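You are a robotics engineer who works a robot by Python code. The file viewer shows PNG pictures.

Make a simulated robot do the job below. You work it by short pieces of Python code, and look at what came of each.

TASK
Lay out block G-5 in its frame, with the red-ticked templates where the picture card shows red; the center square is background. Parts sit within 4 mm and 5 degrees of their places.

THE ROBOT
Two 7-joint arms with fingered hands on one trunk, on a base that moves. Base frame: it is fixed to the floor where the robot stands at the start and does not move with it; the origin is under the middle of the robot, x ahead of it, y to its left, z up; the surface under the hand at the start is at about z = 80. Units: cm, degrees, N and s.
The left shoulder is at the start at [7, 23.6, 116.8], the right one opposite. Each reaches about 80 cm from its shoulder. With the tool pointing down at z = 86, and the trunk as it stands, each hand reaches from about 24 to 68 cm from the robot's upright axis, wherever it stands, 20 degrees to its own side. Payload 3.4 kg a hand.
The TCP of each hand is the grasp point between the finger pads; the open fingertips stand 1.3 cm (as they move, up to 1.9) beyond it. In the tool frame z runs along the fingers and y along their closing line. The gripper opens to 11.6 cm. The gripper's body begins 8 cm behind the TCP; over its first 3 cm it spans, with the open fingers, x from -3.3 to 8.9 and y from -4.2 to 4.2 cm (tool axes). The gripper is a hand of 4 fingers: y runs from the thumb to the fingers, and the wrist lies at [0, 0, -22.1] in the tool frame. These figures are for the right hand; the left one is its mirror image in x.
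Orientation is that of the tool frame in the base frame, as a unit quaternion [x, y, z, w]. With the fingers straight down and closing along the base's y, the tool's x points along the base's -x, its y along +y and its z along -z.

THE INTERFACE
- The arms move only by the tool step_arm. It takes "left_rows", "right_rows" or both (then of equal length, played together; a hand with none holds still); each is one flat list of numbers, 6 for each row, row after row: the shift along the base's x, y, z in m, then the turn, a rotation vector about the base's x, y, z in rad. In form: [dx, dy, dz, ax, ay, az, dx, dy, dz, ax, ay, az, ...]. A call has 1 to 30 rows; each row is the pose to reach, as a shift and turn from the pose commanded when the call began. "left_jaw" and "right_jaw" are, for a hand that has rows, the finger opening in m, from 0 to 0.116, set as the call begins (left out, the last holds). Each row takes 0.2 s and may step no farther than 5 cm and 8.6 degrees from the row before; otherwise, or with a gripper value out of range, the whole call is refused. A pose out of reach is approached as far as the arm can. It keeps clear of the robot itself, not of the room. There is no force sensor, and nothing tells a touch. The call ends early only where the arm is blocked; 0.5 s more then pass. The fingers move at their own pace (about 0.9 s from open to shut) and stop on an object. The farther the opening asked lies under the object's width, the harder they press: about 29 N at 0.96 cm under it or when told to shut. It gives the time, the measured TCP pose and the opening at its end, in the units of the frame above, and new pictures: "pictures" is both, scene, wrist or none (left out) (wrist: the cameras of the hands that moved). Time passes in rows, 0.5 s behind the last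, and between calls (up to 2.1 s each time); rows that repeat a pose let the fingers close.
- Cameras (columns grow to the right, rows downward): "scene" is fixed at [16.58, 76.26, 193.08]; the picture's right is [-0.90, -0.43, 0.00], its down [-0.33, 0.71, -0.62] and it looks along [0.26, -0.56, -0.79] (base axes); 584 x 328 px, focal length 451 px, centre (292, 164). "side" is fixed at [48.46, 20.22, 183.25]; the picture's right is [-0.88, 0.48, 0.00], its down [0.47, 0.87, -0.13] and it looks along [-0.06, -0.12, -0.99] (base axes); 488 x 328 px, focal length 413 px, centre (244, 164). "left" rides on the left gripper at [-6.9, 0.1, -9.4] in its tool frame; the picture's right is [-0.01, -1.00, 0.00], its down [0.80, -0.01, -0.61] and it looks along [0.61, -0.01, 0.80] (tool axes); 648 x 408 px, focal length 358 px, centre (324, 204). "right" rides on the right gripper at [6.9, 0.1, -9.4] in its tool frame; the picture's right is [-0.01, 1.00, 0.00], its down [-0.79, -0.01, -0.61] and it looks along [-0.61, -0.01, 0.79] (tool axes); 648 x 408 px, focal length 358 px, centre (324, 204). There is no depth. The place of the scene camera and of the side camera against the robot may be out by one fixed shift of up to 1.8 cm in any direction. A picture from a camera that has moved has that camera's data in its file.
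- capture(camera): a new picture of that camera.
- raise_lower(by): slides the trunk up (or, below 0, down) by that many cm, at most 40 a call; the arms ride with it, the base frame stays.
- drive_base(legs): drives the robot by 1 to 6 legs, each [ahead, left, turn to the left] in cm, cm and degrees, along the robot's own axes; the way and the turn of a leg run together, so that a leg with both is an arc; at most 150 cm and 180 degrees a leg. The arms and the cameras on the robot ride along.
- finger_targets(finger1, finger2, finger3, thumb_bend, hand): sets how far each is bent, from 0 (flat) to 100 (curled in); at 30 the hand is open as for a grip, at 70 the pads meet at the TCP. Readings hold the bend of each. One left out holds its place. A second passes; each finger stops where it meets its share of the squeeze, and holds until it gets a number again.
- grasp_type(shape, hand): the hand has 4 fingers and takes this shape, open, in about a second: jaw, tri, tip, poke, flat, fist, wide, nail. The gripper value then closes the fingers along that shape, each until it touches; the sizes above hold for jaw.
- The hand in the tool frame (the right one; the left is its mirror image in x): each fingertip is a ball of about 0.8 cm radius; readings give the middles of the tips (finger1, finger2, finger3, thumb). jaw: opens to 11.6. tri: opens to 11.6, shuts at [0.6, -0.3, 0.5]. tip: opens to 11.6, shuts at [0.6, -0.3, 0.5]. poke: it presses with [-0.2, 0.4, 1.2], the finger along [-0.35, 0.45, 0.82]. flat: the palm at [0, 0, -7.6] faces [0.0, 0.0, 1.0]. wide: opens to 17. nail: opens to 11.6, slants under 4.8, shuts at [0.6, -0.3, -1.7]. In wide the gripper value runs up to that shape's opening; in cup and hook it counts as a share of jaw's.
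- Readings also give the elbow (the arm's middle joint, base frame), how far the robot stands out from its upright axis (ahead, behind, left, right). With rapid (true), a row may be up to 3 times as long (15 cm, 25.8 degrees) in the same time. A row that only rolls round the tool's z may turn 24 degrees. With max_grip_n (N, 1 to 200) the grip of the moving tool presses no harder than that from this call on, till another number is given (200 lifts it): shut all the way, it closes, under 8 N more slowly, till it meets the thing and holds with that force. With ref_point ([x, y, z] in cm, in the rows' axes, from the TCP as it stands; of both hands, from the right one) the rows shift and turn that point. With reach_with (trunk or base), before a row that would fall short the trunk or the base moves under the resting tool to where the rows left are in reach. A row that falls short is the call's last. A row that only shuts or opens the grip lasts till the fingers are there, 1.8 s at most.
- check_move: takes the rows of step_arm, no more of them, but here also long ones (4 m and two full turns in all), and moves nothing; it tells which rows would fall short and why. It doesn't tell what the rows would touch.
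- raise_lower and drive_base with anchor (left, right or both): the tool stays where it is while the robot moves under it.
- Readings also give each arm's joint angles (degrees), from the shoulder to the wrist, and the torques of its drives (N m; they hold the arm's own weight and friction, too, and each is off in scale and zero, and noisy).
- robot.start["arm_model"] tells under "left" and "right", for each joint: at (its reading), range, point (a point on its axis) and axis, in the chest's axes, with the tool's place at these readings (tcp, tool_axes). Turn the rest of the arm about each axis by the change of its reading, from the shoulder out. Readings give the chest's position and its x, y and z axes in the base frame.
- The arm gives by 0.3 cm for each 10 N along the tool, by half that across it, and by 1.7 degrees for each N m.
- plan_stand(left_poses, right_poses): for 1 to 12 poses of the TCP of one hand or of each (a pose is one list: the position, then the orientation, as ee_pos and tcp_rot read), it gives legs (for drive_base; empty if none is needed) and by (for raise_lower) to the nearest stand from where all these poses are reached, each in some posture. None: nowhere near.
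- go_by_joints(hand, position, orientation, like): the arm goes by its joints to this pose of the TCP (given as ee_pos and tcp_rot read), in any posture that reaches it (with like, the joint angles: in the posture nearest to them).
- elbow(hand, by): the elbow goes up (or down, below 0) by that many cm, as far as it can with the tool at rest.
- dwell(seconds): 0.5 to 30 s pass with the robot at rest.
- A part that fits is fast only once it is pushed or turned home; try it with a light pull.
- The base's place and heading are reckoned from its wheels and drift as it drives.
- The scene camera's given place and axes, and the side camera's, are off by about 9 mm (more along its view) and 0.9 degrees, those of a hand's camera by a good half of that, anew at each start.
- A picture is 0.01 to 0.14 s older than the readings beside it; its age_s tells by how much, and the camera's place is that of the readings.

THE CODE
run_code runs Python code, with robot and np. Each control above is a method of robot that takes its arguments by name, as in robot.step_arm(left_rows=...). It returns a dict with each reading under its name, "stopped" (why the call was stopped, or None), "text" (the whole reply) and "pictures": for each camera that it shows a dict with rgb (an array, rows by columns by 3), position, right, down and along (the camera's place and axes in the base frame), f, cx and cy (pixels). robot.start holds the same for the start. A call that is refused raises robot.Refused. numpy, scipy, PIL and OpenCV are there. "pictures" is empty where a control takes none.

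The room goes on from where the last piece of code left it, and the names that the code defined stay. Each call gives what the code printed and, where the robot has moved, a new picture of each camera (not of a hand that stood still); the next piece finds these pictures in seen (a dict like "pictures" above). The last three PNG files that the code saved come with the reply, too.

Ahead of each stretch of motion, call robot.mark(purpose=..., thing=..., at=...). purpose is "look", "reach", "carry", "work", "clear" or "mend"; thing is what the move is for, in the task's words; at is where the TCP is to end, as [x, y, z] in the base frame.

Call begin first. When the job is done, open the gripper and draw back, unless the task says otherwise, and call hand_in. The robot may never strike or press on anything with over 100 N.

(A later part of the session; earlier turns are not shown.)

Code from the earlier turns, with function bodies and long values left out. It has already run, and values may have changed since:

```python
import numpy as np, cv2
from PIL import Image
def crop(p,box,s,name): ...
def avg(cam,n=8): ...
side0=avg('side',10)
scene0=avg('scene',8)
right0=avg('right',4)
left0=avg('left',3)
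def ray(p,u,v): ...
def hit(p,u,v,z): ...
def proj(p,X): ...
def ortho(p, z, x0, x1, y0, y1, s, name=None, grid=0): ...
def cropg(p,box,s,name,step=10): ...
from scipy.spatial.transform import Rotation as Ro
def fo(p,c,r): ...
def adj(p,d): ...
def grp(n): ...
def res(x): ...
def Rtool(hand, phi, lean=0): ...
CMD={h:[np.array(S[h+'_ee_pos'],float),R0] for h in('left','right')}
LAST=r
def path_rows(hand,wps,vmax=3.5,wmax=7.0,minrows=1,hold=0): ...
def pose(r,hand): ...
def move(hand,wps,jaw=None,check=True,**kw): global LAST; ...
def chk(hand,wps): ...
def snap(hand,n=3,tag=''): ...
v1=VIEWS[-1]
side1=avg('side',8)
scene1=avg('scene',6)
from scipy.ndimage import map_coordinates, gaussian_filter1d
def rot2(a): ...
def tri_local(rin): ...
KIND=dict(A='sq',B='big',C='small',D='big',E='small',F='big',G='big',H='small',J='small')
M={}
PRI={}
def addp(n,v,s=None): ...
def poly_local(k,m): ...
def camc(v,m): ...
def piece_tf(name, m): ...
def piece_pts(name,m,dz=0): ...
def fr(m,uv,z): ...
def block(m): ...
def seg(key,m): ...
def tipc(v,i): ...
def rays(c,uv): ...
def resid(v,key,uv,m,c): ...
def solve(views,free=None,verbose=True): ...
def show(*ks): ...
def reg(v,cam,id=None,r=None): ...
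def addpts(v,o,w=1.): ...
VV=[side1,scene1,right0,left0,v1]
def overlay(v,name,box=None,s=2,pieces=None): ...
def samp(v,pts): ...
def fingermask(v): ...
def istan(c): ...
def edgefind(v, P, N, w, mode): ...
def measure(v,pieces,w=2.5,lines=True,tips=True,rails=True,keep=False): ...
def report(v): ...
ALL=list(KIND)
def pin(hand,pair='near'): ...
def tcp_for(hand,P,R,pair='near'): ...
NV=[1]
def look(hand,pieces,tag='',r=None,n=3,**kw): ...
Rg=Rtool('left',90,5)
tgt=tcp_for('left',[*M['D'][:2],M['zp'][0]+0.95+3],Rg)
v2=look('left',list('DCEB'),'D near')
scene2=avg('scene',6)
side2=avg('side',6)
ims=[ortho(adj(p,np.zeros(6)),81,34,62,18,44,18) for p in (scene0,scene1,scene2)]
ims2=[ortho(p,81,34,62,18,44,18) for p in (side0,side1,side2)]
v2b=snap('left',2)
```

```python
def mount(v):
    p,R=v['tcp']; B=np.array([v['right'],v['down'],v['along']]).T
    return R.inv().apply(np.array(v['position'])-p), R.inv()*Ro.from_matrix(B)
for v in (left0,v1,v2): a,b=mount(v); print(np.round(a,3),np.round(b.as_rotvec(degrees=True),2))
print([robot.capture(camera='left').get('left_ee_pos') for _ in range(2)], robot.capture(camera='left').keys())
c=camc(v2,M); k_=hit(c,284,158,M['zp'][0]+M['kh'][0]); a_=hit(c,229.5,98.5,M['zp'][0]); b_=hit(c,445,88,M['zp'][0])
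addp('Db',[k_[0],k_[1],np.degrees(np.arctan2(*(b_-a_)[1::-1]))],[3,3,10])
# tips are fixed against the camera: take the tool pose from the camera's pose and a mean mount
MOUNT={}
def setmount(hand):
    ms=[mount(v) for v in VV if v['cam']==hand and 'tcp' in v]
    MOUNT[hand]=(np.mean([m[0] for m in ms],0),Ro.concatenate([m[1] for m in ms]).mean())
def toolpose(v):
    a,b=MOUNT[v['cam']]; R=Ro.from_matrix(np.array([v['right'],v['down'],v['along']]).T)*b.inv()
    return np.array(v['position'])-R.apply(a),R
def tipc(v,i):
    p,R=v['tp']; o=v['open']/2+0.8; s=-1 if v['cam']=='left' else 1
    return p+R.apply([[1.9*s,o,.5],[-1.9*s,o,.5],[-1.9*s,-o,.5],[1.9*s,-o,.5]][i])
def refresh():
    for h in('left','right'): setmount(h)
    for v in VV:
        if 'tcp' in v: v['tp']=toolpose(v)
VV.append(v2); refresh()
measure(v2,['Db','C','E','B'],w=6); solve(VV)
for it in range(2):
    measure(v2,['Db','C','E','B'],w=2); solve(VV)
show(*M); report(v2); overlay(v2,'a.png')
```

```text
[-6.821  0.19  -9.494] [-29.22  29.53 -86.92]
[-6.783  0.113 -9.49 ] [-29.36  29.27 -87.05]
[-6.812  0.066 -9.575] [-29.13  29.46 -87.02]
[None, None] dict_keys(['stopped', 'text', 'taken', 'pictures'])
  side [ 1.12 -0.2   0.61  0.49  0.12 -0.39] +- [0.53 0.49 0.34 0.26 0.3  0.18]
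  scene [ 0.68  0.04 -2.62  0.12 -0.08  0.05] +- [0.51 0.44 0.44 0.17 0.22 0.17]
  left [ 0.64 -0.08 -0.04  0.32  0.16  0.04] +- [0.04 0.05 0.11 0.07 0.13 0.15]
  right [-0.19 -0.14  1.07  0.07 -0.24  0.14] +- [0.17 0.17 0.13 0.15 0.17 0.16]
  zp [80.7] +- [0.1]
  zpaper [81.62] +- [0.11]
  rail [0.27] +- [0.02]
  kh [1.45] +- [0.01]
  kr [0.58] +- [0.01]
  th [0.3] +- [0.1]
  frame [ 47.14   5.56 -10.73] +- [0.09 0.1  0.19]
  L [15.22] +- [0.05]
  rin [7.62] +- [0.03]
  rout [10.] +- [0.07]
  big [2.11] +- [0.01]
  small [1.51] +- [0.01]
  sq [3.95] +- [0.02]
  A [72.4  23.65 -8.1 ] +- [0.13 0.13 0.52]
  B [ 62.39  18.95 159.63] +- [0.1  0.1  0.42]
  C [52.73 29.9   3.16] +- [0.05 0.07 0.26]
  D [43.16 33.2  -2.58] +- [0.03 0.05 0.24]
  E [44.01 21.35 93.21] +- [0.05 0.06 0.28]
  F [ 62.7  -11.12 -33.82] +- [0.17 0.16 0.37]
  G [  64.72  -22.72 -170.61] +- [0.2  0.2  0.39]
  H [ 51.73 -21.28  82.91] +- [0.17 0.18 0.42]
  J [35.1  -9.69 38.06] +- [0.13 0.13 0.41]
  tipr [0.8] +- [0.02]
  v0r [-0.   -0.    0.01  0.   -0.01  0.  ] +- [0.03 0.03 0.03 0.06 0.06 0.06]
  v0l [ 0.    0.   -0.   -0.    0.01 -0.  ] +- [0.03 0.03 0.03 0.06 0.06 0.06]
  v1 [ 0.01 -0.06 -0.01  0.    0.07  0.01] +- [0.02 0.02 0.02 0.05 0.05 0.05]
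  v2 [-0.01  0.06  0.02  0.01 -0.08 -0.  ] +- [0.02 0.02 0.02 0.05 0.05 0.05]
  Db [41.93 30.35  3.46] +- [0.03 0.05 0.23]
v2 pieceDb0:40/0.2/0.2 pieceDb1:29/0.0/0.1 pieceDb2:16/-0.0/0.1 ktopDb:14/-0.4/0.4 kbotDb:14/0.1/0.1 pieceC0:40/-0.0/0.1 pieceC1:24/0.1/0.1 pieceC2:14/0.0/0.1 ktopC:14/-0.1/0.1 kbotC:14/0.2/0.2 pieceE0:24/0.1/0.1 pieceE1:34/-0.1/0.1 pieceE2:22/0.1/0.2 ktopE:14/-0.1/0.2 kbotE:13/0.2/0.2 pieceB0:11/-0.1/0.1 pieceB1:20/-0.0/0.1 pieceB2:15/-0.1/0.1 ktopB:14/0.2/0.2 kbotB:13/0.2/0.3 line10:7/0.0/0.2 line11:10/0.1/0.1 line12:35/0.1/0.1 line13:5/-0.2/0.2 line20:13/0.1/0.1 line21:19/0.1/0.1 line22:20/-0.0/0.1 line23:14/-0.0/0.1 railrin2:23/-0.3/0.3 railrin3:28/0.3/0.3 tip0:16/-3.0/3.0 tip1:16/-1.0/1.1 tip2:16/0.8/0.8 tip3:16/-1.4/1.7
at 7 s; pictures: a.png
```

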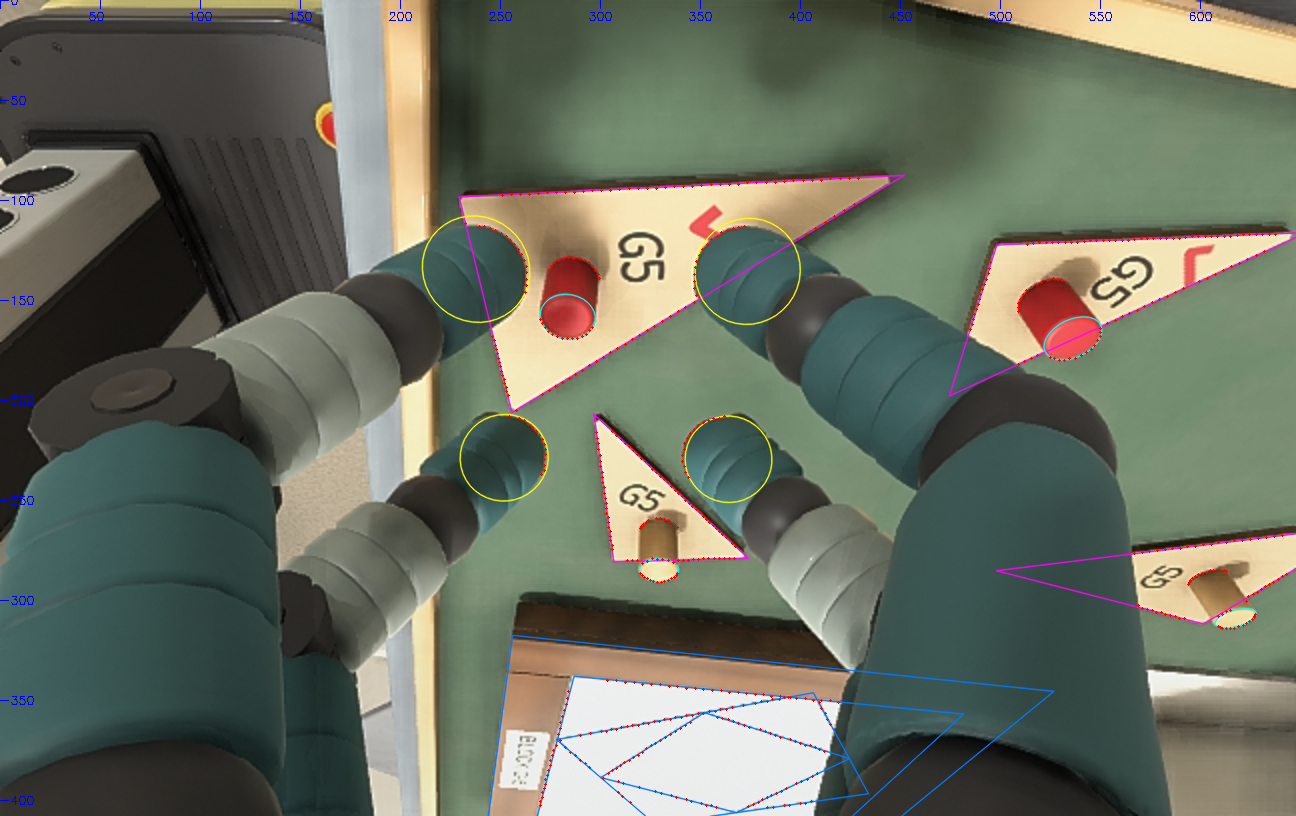

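```python
_resid=resid
def resid(v,key,uv,m,c):
    if key[0] in('tip','tippt'):
        c=camc({k:v[k] for k in v if k!='id'},m)
    return _resid(v,key,uv,m,c)
for k in list(PRI):
    if k[0]=='v': PRI[k]=(np.zeros(6),np.array([.05]*3+[.1]*3))
def reg(v,cam,id=None,r=None):
    v['cam']=cam; v['meas']={}
    if id: v['id']=id; addp(id,[0]*6,[.05]*3+[.1]*3)
    if r is not None: v['tcp']=pose(r,cam); v['open']=r[cam+'_opening']
    return v
v1['open']=v2['open']=2.6; left0['open']=right0['open']=11.6
solve(VV); show('left','right','zp','zpaper','L','v1','v2')
overlay(left0,'a.png',(0,80,200,290),5,pieces=['J']); overlay(left0,'b.png',(440,80,640,290),5,pieces=['J'])
Image.fromarray(np.hstack([np.array(Image.open('a.png')),np.array(Image.open('b.png'))])).resize((1600,840)).save('a.png')
overlay(right0,'c.png',(20,80,220,290),5); overlay(right0,'b.png',(448,80,648,290),5)
Image.fromarray(np.hstack([np.array(Image.open('c.png')),np.array(Image.open('b.png'))])).resize((1600,840)).save('b.png')
overlay(v2,'c.png',(190,90,430,280),6)
```

```text
left [ 0.65 -0.06 -0.16  0.25  0.13  0.06] +- [0.04 0.04 0.12 0.09 0.15 0.16]
  right [-0.15 -0.06  0.95  0.07 -0.21  0.14] +- [0.2  0.18 0.14 0.17 0.18 0.18]
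  zp [80.84] +- [0.12]
  zpaper [81.76] +- [0.12]
  L [15.22] +- [0.06]
  v1 [ 0.01 -0.08 -0.01 -0.02  0.09  0.03] +- [0.04 0.04 0.04 0.07 0.07 0.07]
  v2 [-0.01  0.09  0.01  0.04 -0.1  -0.01] +- [0.04 0.04 0.04 0.07 0.07 0.07]
at 7 s; pictures: a.png, b.png, c.png
```

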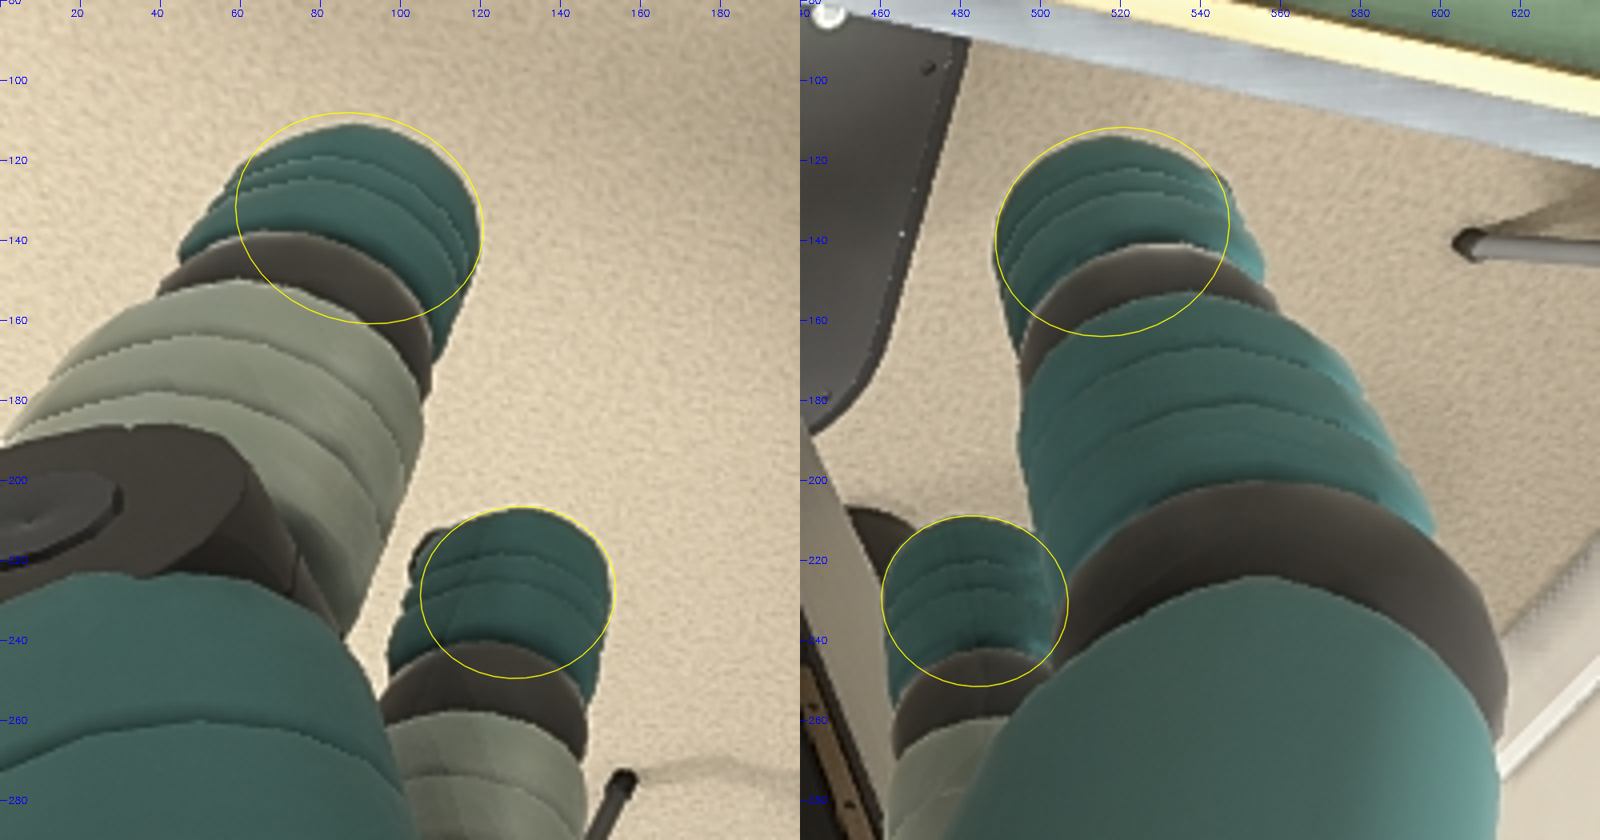

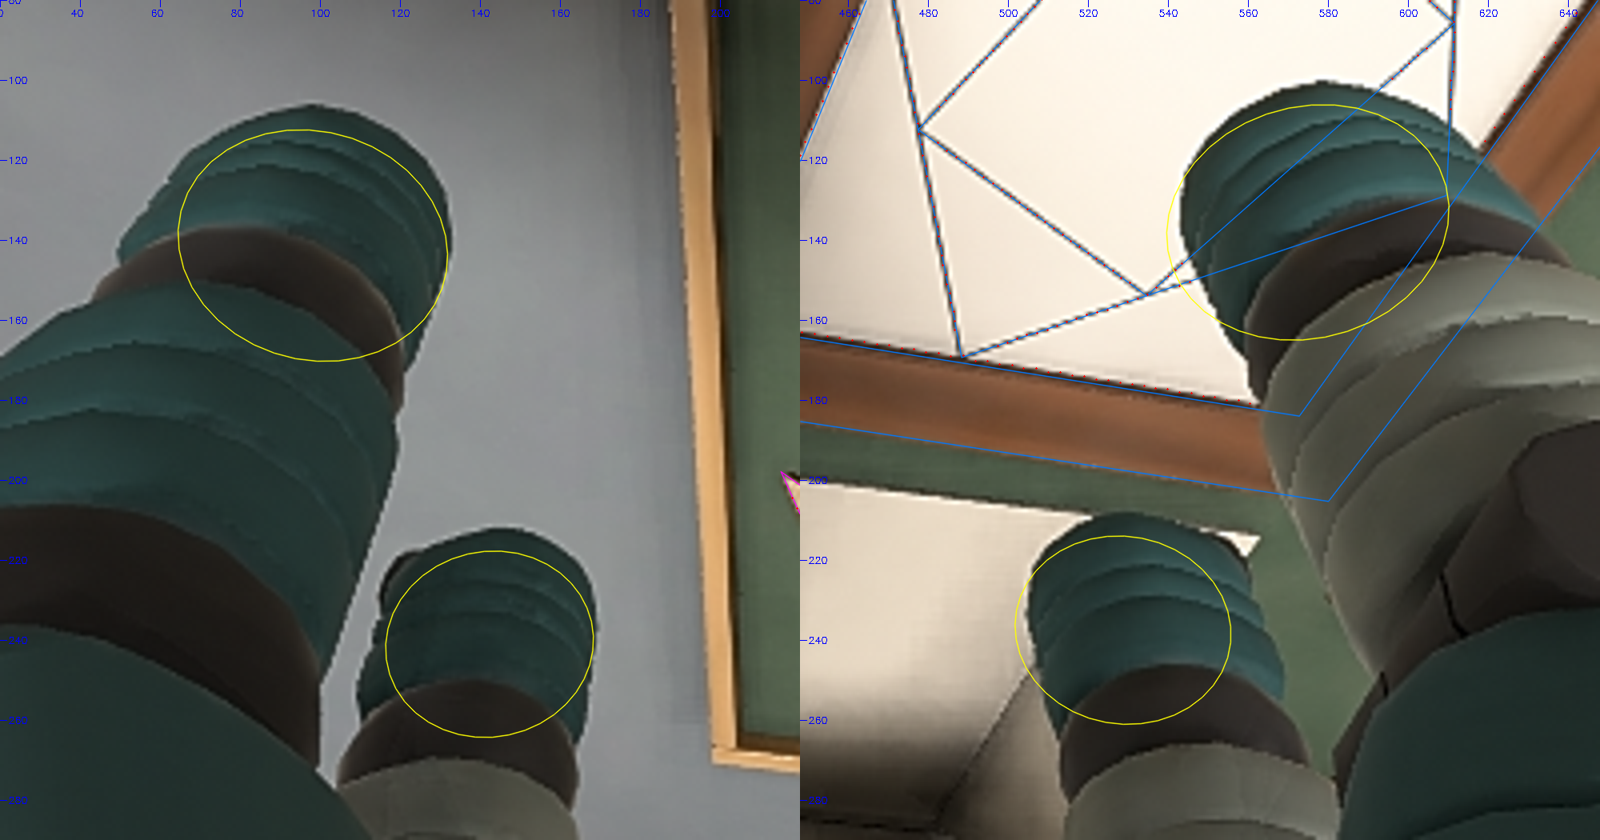

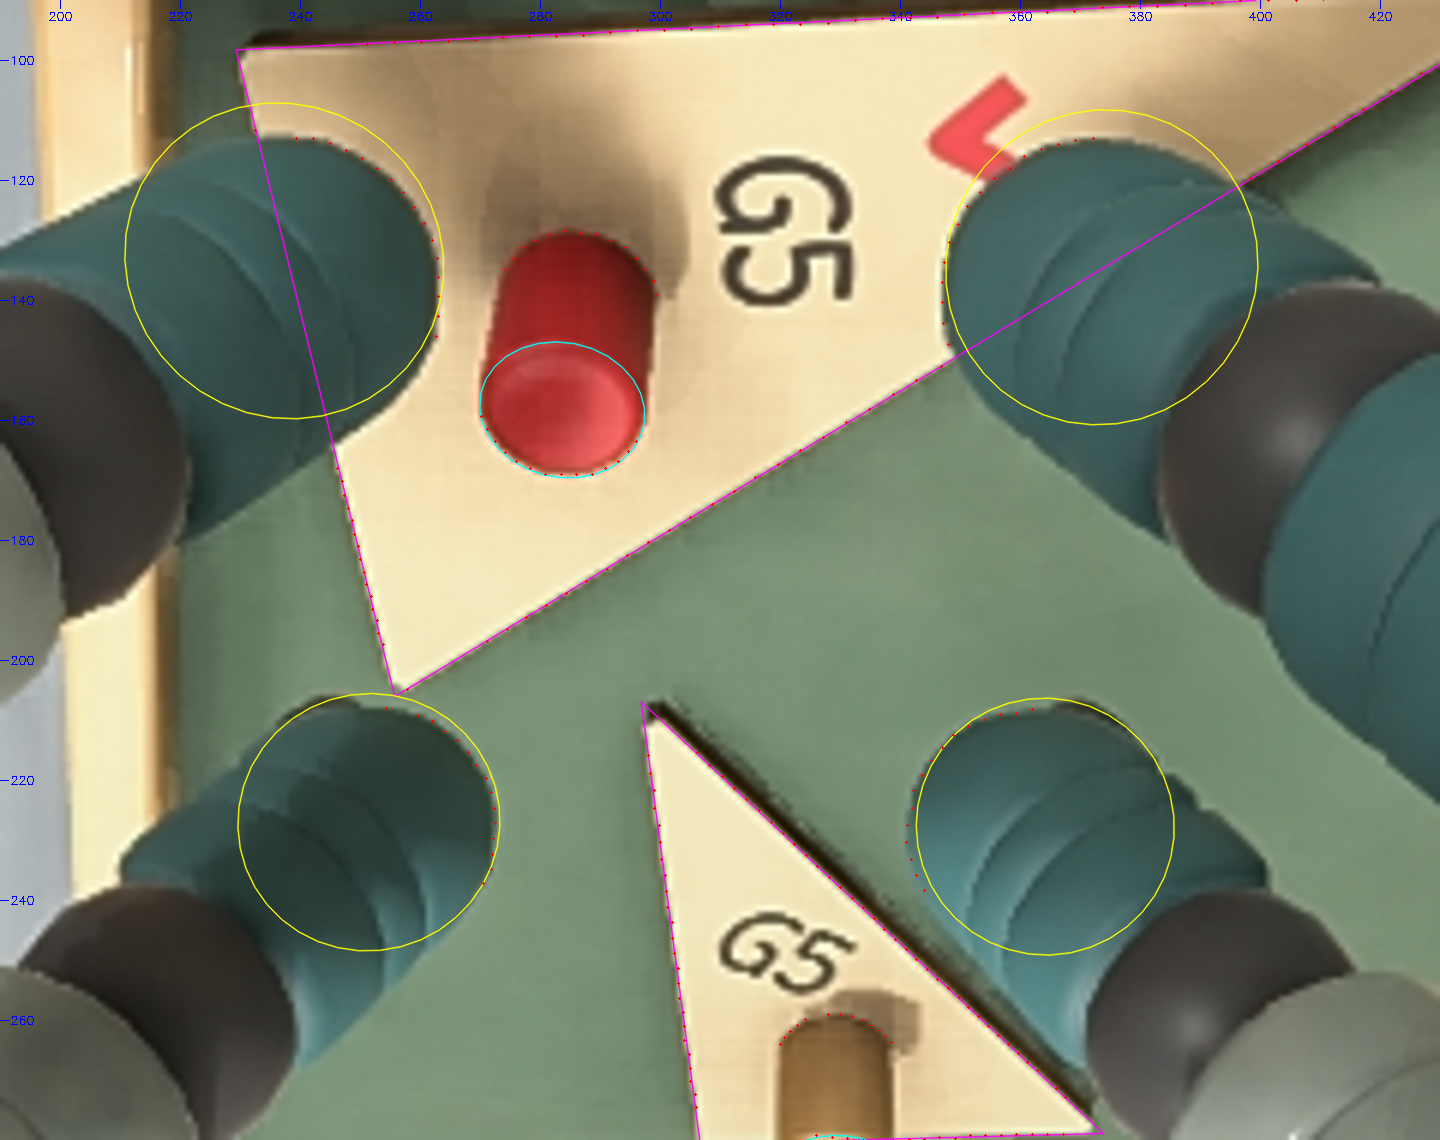

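```python
measure(left0,['J'],tips=True,lines=False,rails=False,keep=True); 
M['right'][1]+=0.15
measure(right0,list('FGH'),tips=True)
solve(VV); show('left','right','zp','zpaper','L','Db','frame'); report(left0); report(right0)
def pinch_now(v,pair='near'):
    # pinch point in the model's world, from the fitted view
    c0=camc({k:v[k] for k in v if k!='id'},M); c1=camc(v,M); p,R=v['tp']; X=p+R.apply(pin(v['cam'],pair))
    B0=np.array([c0['right'],c0['down'],c0['along']]).T; B1=np.array([c1['right'],c1['down'],c1['along']]).T
    return c1['position']+B1@B0.T@(X-c0['position'])
Pn=pinch_now(v2); goal=np.r_[M['Db'][:2],M['zp'][0]+0.9]; print(Pn,goal)
t=CMD['left'][0]+goal-Pn
robot.mark(purpose="reach",thing="large red-ticked G5 template (left)",at=[float(a) for a in t])
r=move('left',[(t+[0,0,2.0],Rg,2.5),(t,Rg,1.5)])
v3=look('left',['Db','C','E','B'],'D down'); v3['open']=2.6; VV.append(v3); refresh()
measure(v3,['Db','C','E','B'],w=5); solve(VV); measure(v3,['Db','C','E','B'],w=2); solve(VV)
show('left','zp','zpaper','L','Db','v1','v2',v3['id']); print(pinch_now(v3),r['left_joint torques'],r['left_fingertips']); overlay(v3,'a.png')
```

```text
left [ 0.64 -0.09 -0.18  0.24  0.23 -0.03] +- [0.03 0.04 0.07 0.09 0.11 0.11]
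  right [-0.23  0.1   1.    0.1  -0.14  0.04] +- [0.05 0.05 0.06 0.16 0.15 0.12]
  zp [80.82] +- [0.07]
  zpaper [81.74] +- [0.07]
  L [15.25] +- [0.03]
  Db [41.96 30.41  3.58] +- [0.04 0.05 0.18]
  frame [ 47.22   5.59 -10.6 ] +- [0.06 0.05 0.13]
v0l pieceJ0:21/-0.0/0.1 pieceJ1:6/0.0/0.1 railbrin2:8/0.1/0.1 tip0:16/-1.1/1.1 tip1:16/-0.3/0.3 tip2:14/-0.1/0.8 tip3:16/-0.2/0.2
v0r pieceF0:20/0.0/0.0 pieceF1:22/0.1/0.1 pieceF2:16/0.0/0.1 ktopF:11/0.0/0.4 kbotF:14/-0.0/0.2 pieceG0:21/-0.1/0.1 pieceG1:28/-0.1/0.1 pieceG2:12/-0.1/0.1 ktopG:11/-0.1/0.2 kbotG:13/-0.1/0.2 pieceH0:20/0.0/0.2 pieceH1:22/0.0/0.1 pieceH2:12/-0.0/0.1 ktopH:14/0.0/0.1 kbotH:14/-0.0/0.1 line10:34/0.0/0.2 line11:40/0.0/0.1 line12:35/-0.2/0.2 line13:20/-0.1/0.2 line20:36/0.2/0.2 line21:26/-0.1/0.1 line22:9/0.0/0.1 line23:23/0.0/0.1 railbrin0:40/0.1/0.1 railrin1:38/-0.5/0.5 railrin2:8/0.2/0.3 railbrin3:10/0.1/0.1 tip0:16/0.1/0.2 tip1:16/0.0/0.7 tip2:16/0.7/0.7 tip3:16/-0.2/0.2
[43.02989843 33.15804401 85.05071953] [41.95676732 30.41360511 81.71758938]
rows 5 t 8.3 stopped None pos [41.87 28.51 82.56] err [-0.23 -0.09  0.26] roterr [-0.19  0.16 -0.09] open 2.55
  joints [54.9, 68.9, -72.3, 110.9, -103.0, 76.9, 40.6] elbow [17.55, 48.0, 110.96] chest [0.28, 0.2, 117.17]
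  left [ 0.63 -0.01 -0.18  0.25  0.22 -0.04] +- [0.03 0.03 0.06 0.08 0.1  0.1 ]
  zp [80.84] +- [0.07]
  zpaper [81.75] +- [0.07]
  L [15.25] +- [0.03]
  Db [41.94 30.41  3.59] +- [0.03 0.05 0.14]
  v1 [ 0.02 -0.14 -0.03  0.01  0.07  0.05] +- [0.03 0.03 0.03 0.06 0.07 0.06]
  v2 [ 0.01  0.04 -0.    0.08 -0.11  0.  ] +- [0.03 0.03 0.03 0.06 0.06 0.06]
  v3 [-0.03  0.11  0.03 -0.08  0.03 -0.04] +- [0.03 0.03 0.03 0.06 0.07 0.06]
[41.88816056 30.43339363 81.82000351] [7.17, 5.46, 4.16, 0.85, 0.07, -0.12, 0.02] [[-1.86, 2.07, 0.53], [1.82, 2.15, 0.52], [1.91, -2.05, 0.43], [-1.96, -2.02, 0.43]]
at 8 s; pictures: scene, left, side, a.png
```

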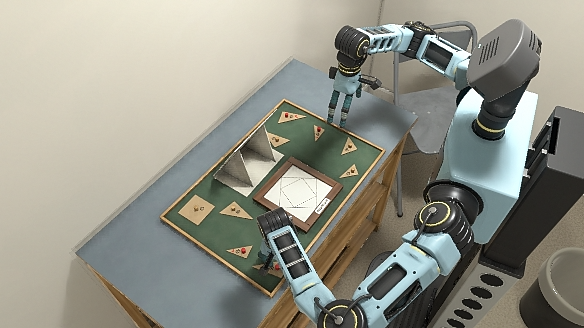

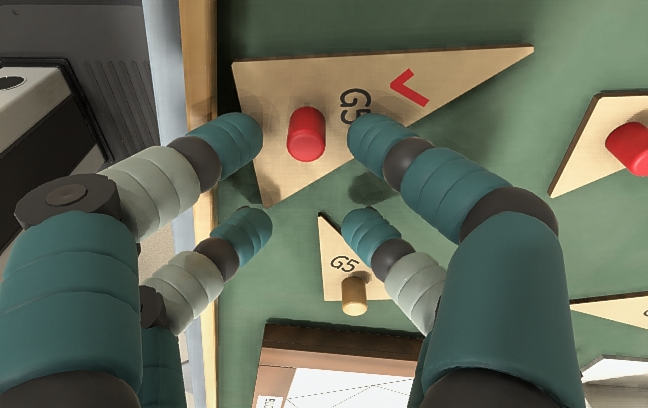

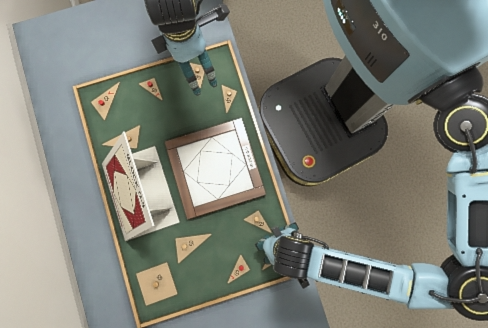

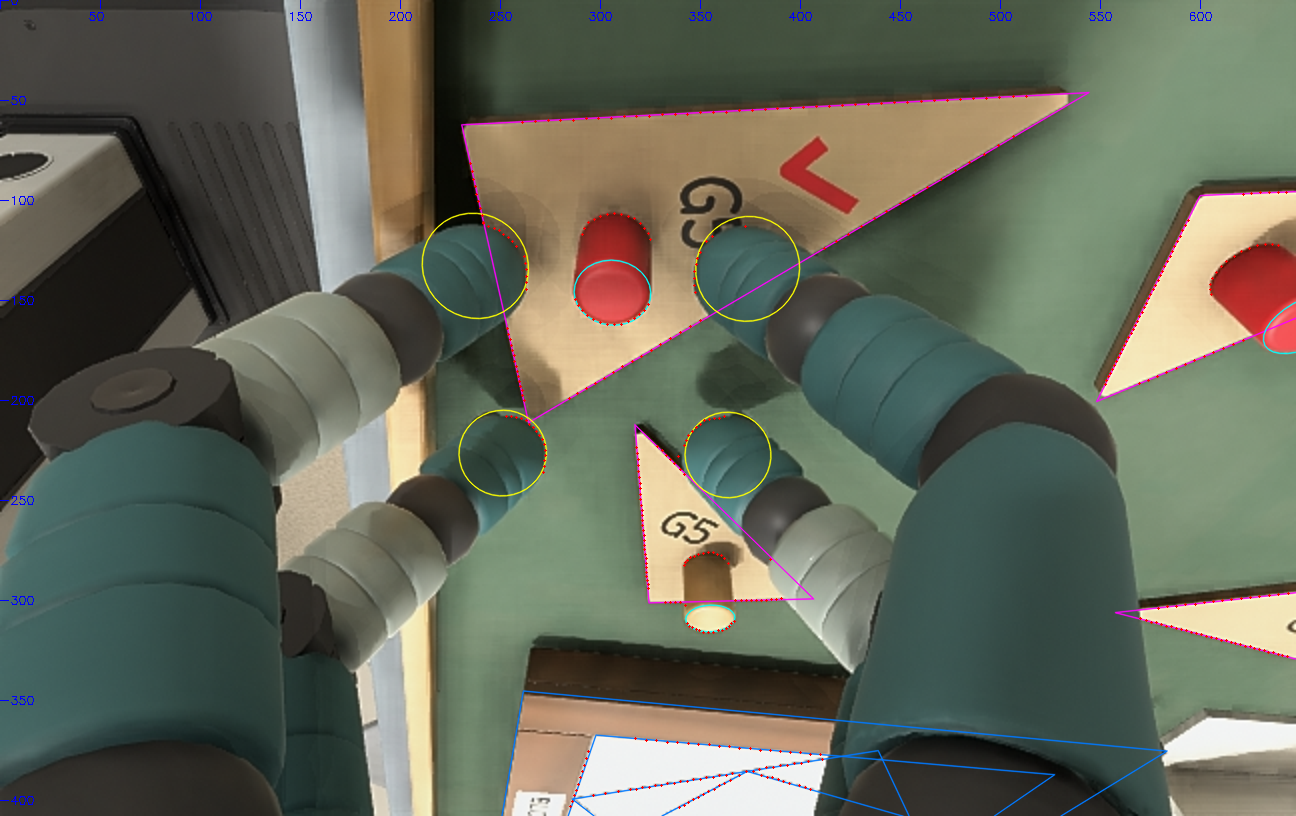

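```python
def grip(hand,jaw,n=None,rows=1):
    global LAST
    a={hand+'_rows':[0.]*6*rows,hand+'_jaw':jaw/100}
    if n: a['max_grip_n']=n
    LAST=robot.step_arm(**a); r=LAST
    print('t',r['t'],r['stopped'],'open',r[hand+'_opening'],r[hand+'_bend'],r[hand+'_fingertips'],r[hand+'_ee_pos'])
    return r
r=grip('left',0,8)
v4=look('left',['Db','C','E','B'],'D gripped'); v4['open']=r['left_opening']; v4['tp']=toolpose(v4)
overlay(v4,'a.png')
```

```text
t 9.8 None open 0.41 [67.0, 71.0, 71.0, 68.0] [[-1.9, 1.32, 0.6], [1.9, 0.68, 0.5], [1.87, -0.73, 0.47], [-1.89, -1.06, 0.45]] [41.88, 28.53, 82.56]
at 10 s; pictures: scene, left, side, a.png
```

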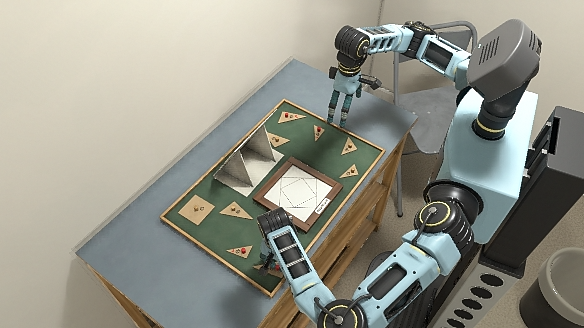

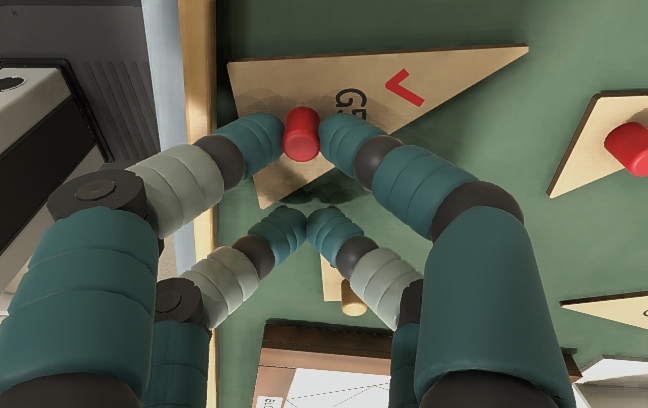

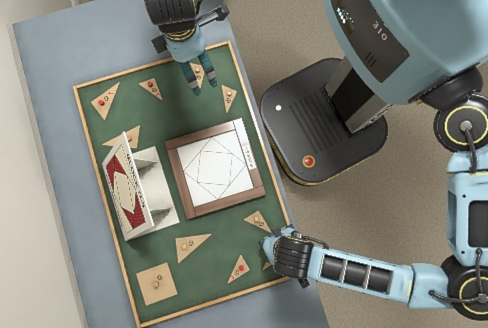

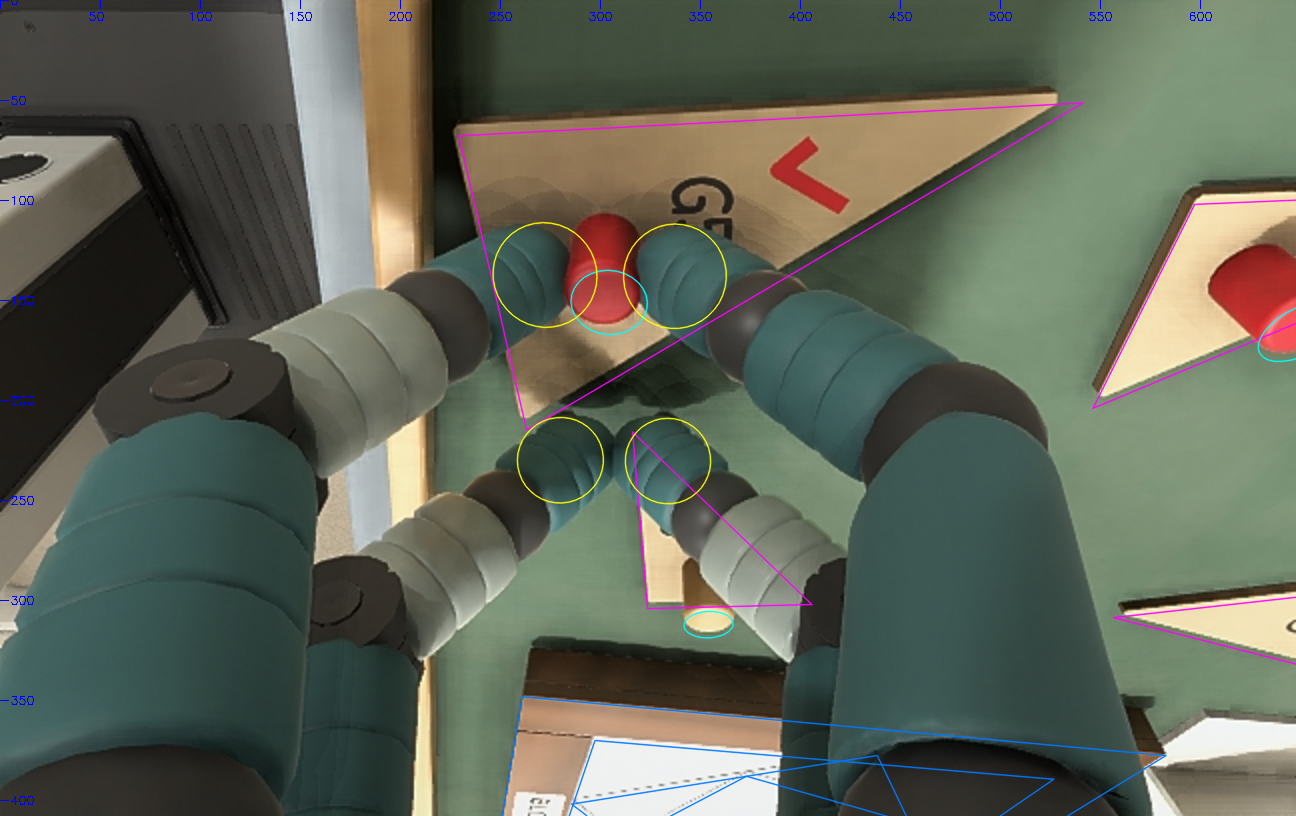

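```python
def slot(name,m=None):
    m=m or M; o,mid,inn=block(m); L=m['L'][0]
    if name=='C': uv=np.zeros(2); d=inn[0]-inn[1]; yaw=np.degrees(np.arctan2(d[1],d[0]))
    else:
        i={'TL':0,'TR':1,'BR':2,'BL':3,'T':0,'R':1,'B':2,'L':3}[name]
        if len(name)==2: a,b,c=o[i],mid[i],mid[i-1]
        else: a,b,c=mid[i],inn[i],inn[i-1]
        la,lb,lc=np.linalg.norm(b-c),np.linalg.norm(a-c),np.linalg.norm(a-b)
        uv=(la*a+lb*b+lc*c)/(la+lb+lc); yaw=np.degrees(np.arctan2(*(b-a)[::-1]))
    P=fr(m,uv,m['zpaper'][0]+m['th'][0])[0]; return P,(yaw+m['frame'][2]+180)%360-180
for s in('TL','TR','BR','BL','T','R','B','L','C'): print(s,np.round(slot(s)[0],2),round(slot(s)[1],1))
def wrap(a,p=360): return (a+p/2)%p-p/2
def carry_cmd(hand,Pnow,yawnow,Pgoal,yawgoal,p=360):
    # command that takes the held piece from its present pose to the goal pose
    dR=Ro.from_euler('z',wrap(yawgoal-yawnow,p),degrees=True); t,R=CMD[hand]
    return np.array(Pgoal)+dR.apply(t-np.array(Pnow)),dR*R
Pn=np.r_[M['Db'][:2]+[-0.13,0],M['zp']]; Pg,yg=slot('BL')
t,R=carry_cmd('left',Pn,M['Db'][2],Pg+[0,0,1.5],yg); t0=CMD['left'][0].copy()
robot.mark(purpose="carry",thing="large red-ticked G5 template to the near-left corner of the frame",at=[float(a) for a in t-[0,0,1.5]])
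w=[(t0+[0,0,4.2],Rg,2.0),(t+[0,0,1.5],R,3.5),(t,R,1.5)]
print(chk('left',w))
r=move('left',w); print(r['left_fingertips'])
v5=look('left',[],'D hover frame'); v5['tp']=toolpose(v5)
addp('D#1',[*Pg[:2],yg,Pg[2]+1.5,0,0],[3,3,10,3,5,5]); overlay(v5,'a.png',pieces=['D#1'])
```

```text
TL [53.61 10.   82.05] -100.6
TR [51.59 -0.8  82.05] 169.4
BR [40.78  1.21 82.05] 79.4
BL [42.8  12.02 82.05] -10.6
T [52.4   3.52 82.05] -156.9
R [45.11  0.41 82.05] 113.1
B [41.99  7.7  82.05] 23.1
L [49.28 10.81 82.05] -66.9
C [47.19  5.61 82.05] -33.2
every row is in reach
left fingertips at the last pose, as now bent (base frame): [[41.7, 12.3, 84.4], [41.4, 8.5, 84.9], [42.7, 8.1, 84.9], [44.0, 11.7, 84.4]]
rows 10 t 12.9 stopped None pos [42.59 10.2  85.04] err [-0.05  0.    0.02] roterr [0.07 0.43 0.07] open 0.39
  joints [64.6, 39.0, -78.0, 107.3, -106.7, 87.7, 51.8] elbow [27.85, 38.72, 107.44] chest [0.41, 0.08, 116.69]
[[-1.89, 1.24, 0.54], [1.87, 0.59, 0.39], [1.9, -0.56, 0.46], [-1.93, -0.99, 0.48]]
at 13 s; pictures: scene, left, side, a.png
```

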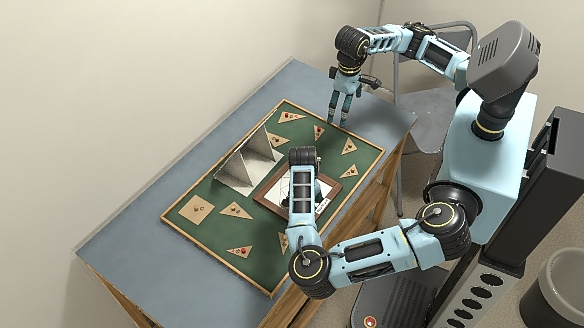

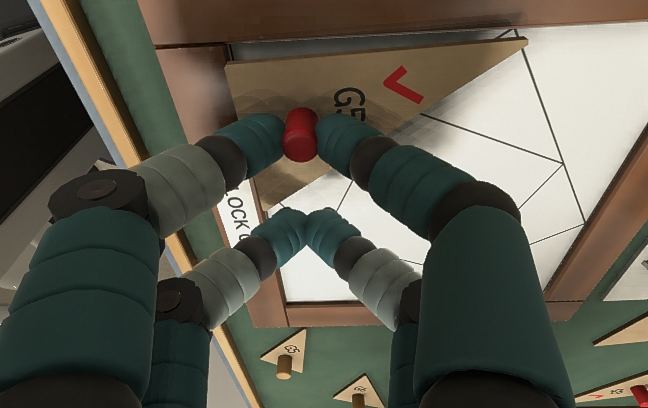

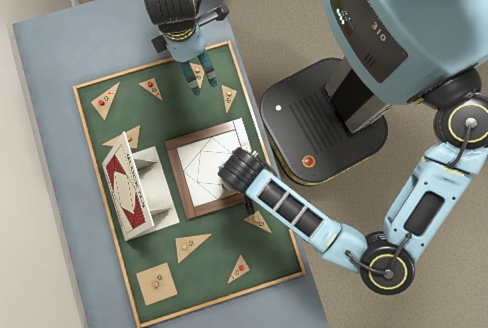

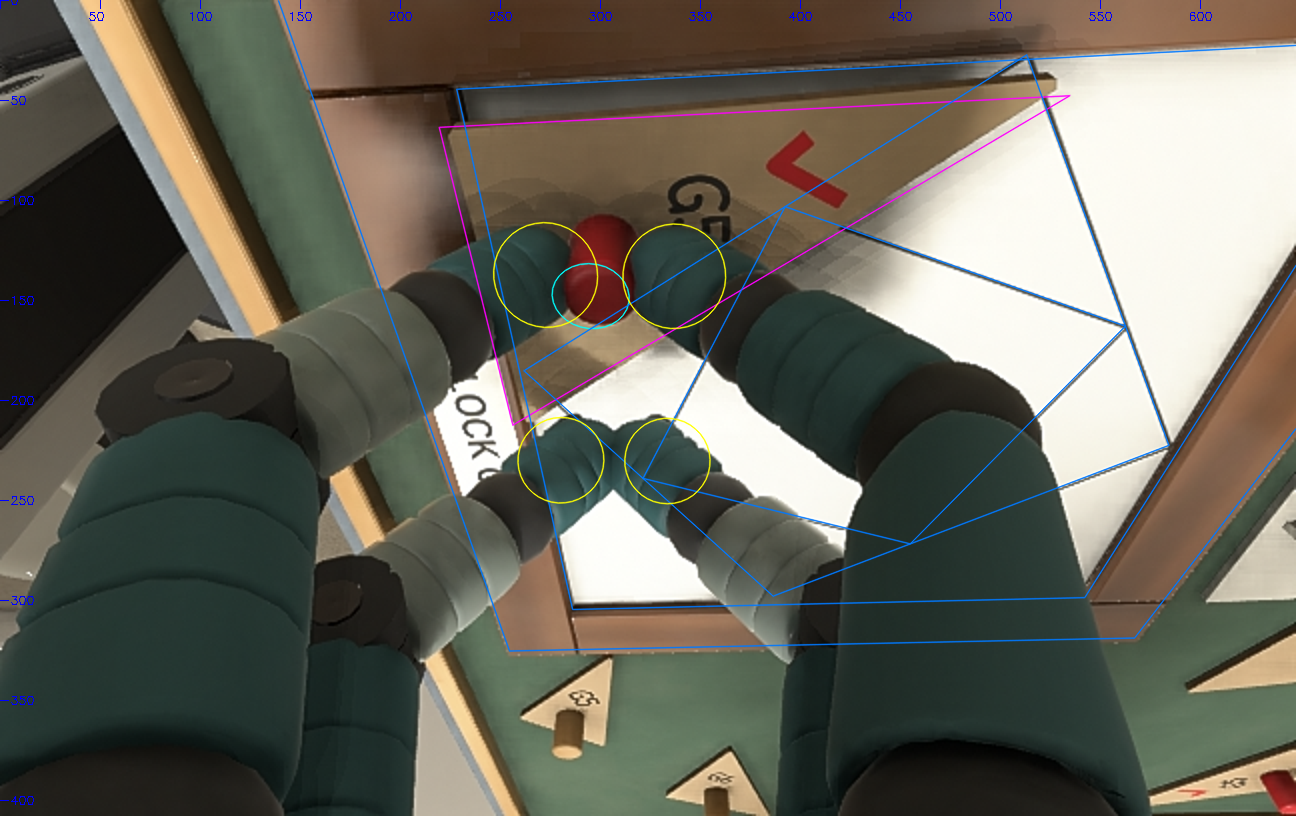

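```python
v5=look('left',[],'D hover frame',n=6); v5['tp']=toolpose(v5)
def enh(v,g=0.6):
    q=dict(v); q['rgb']=255*(np.clip(v['rgb'],0,255)/255)**g; return q
cropg(enh(v5),(200,10,330,110),10,'a.png',10)
cropg(enh(v5),(440,0,570,100),10,'b.png',10)
cropg(enh(v5),(240,270,400,340),8,'c.png',10)
```

```text
at 13 s; pictures: a.png, b.png, c.png
```

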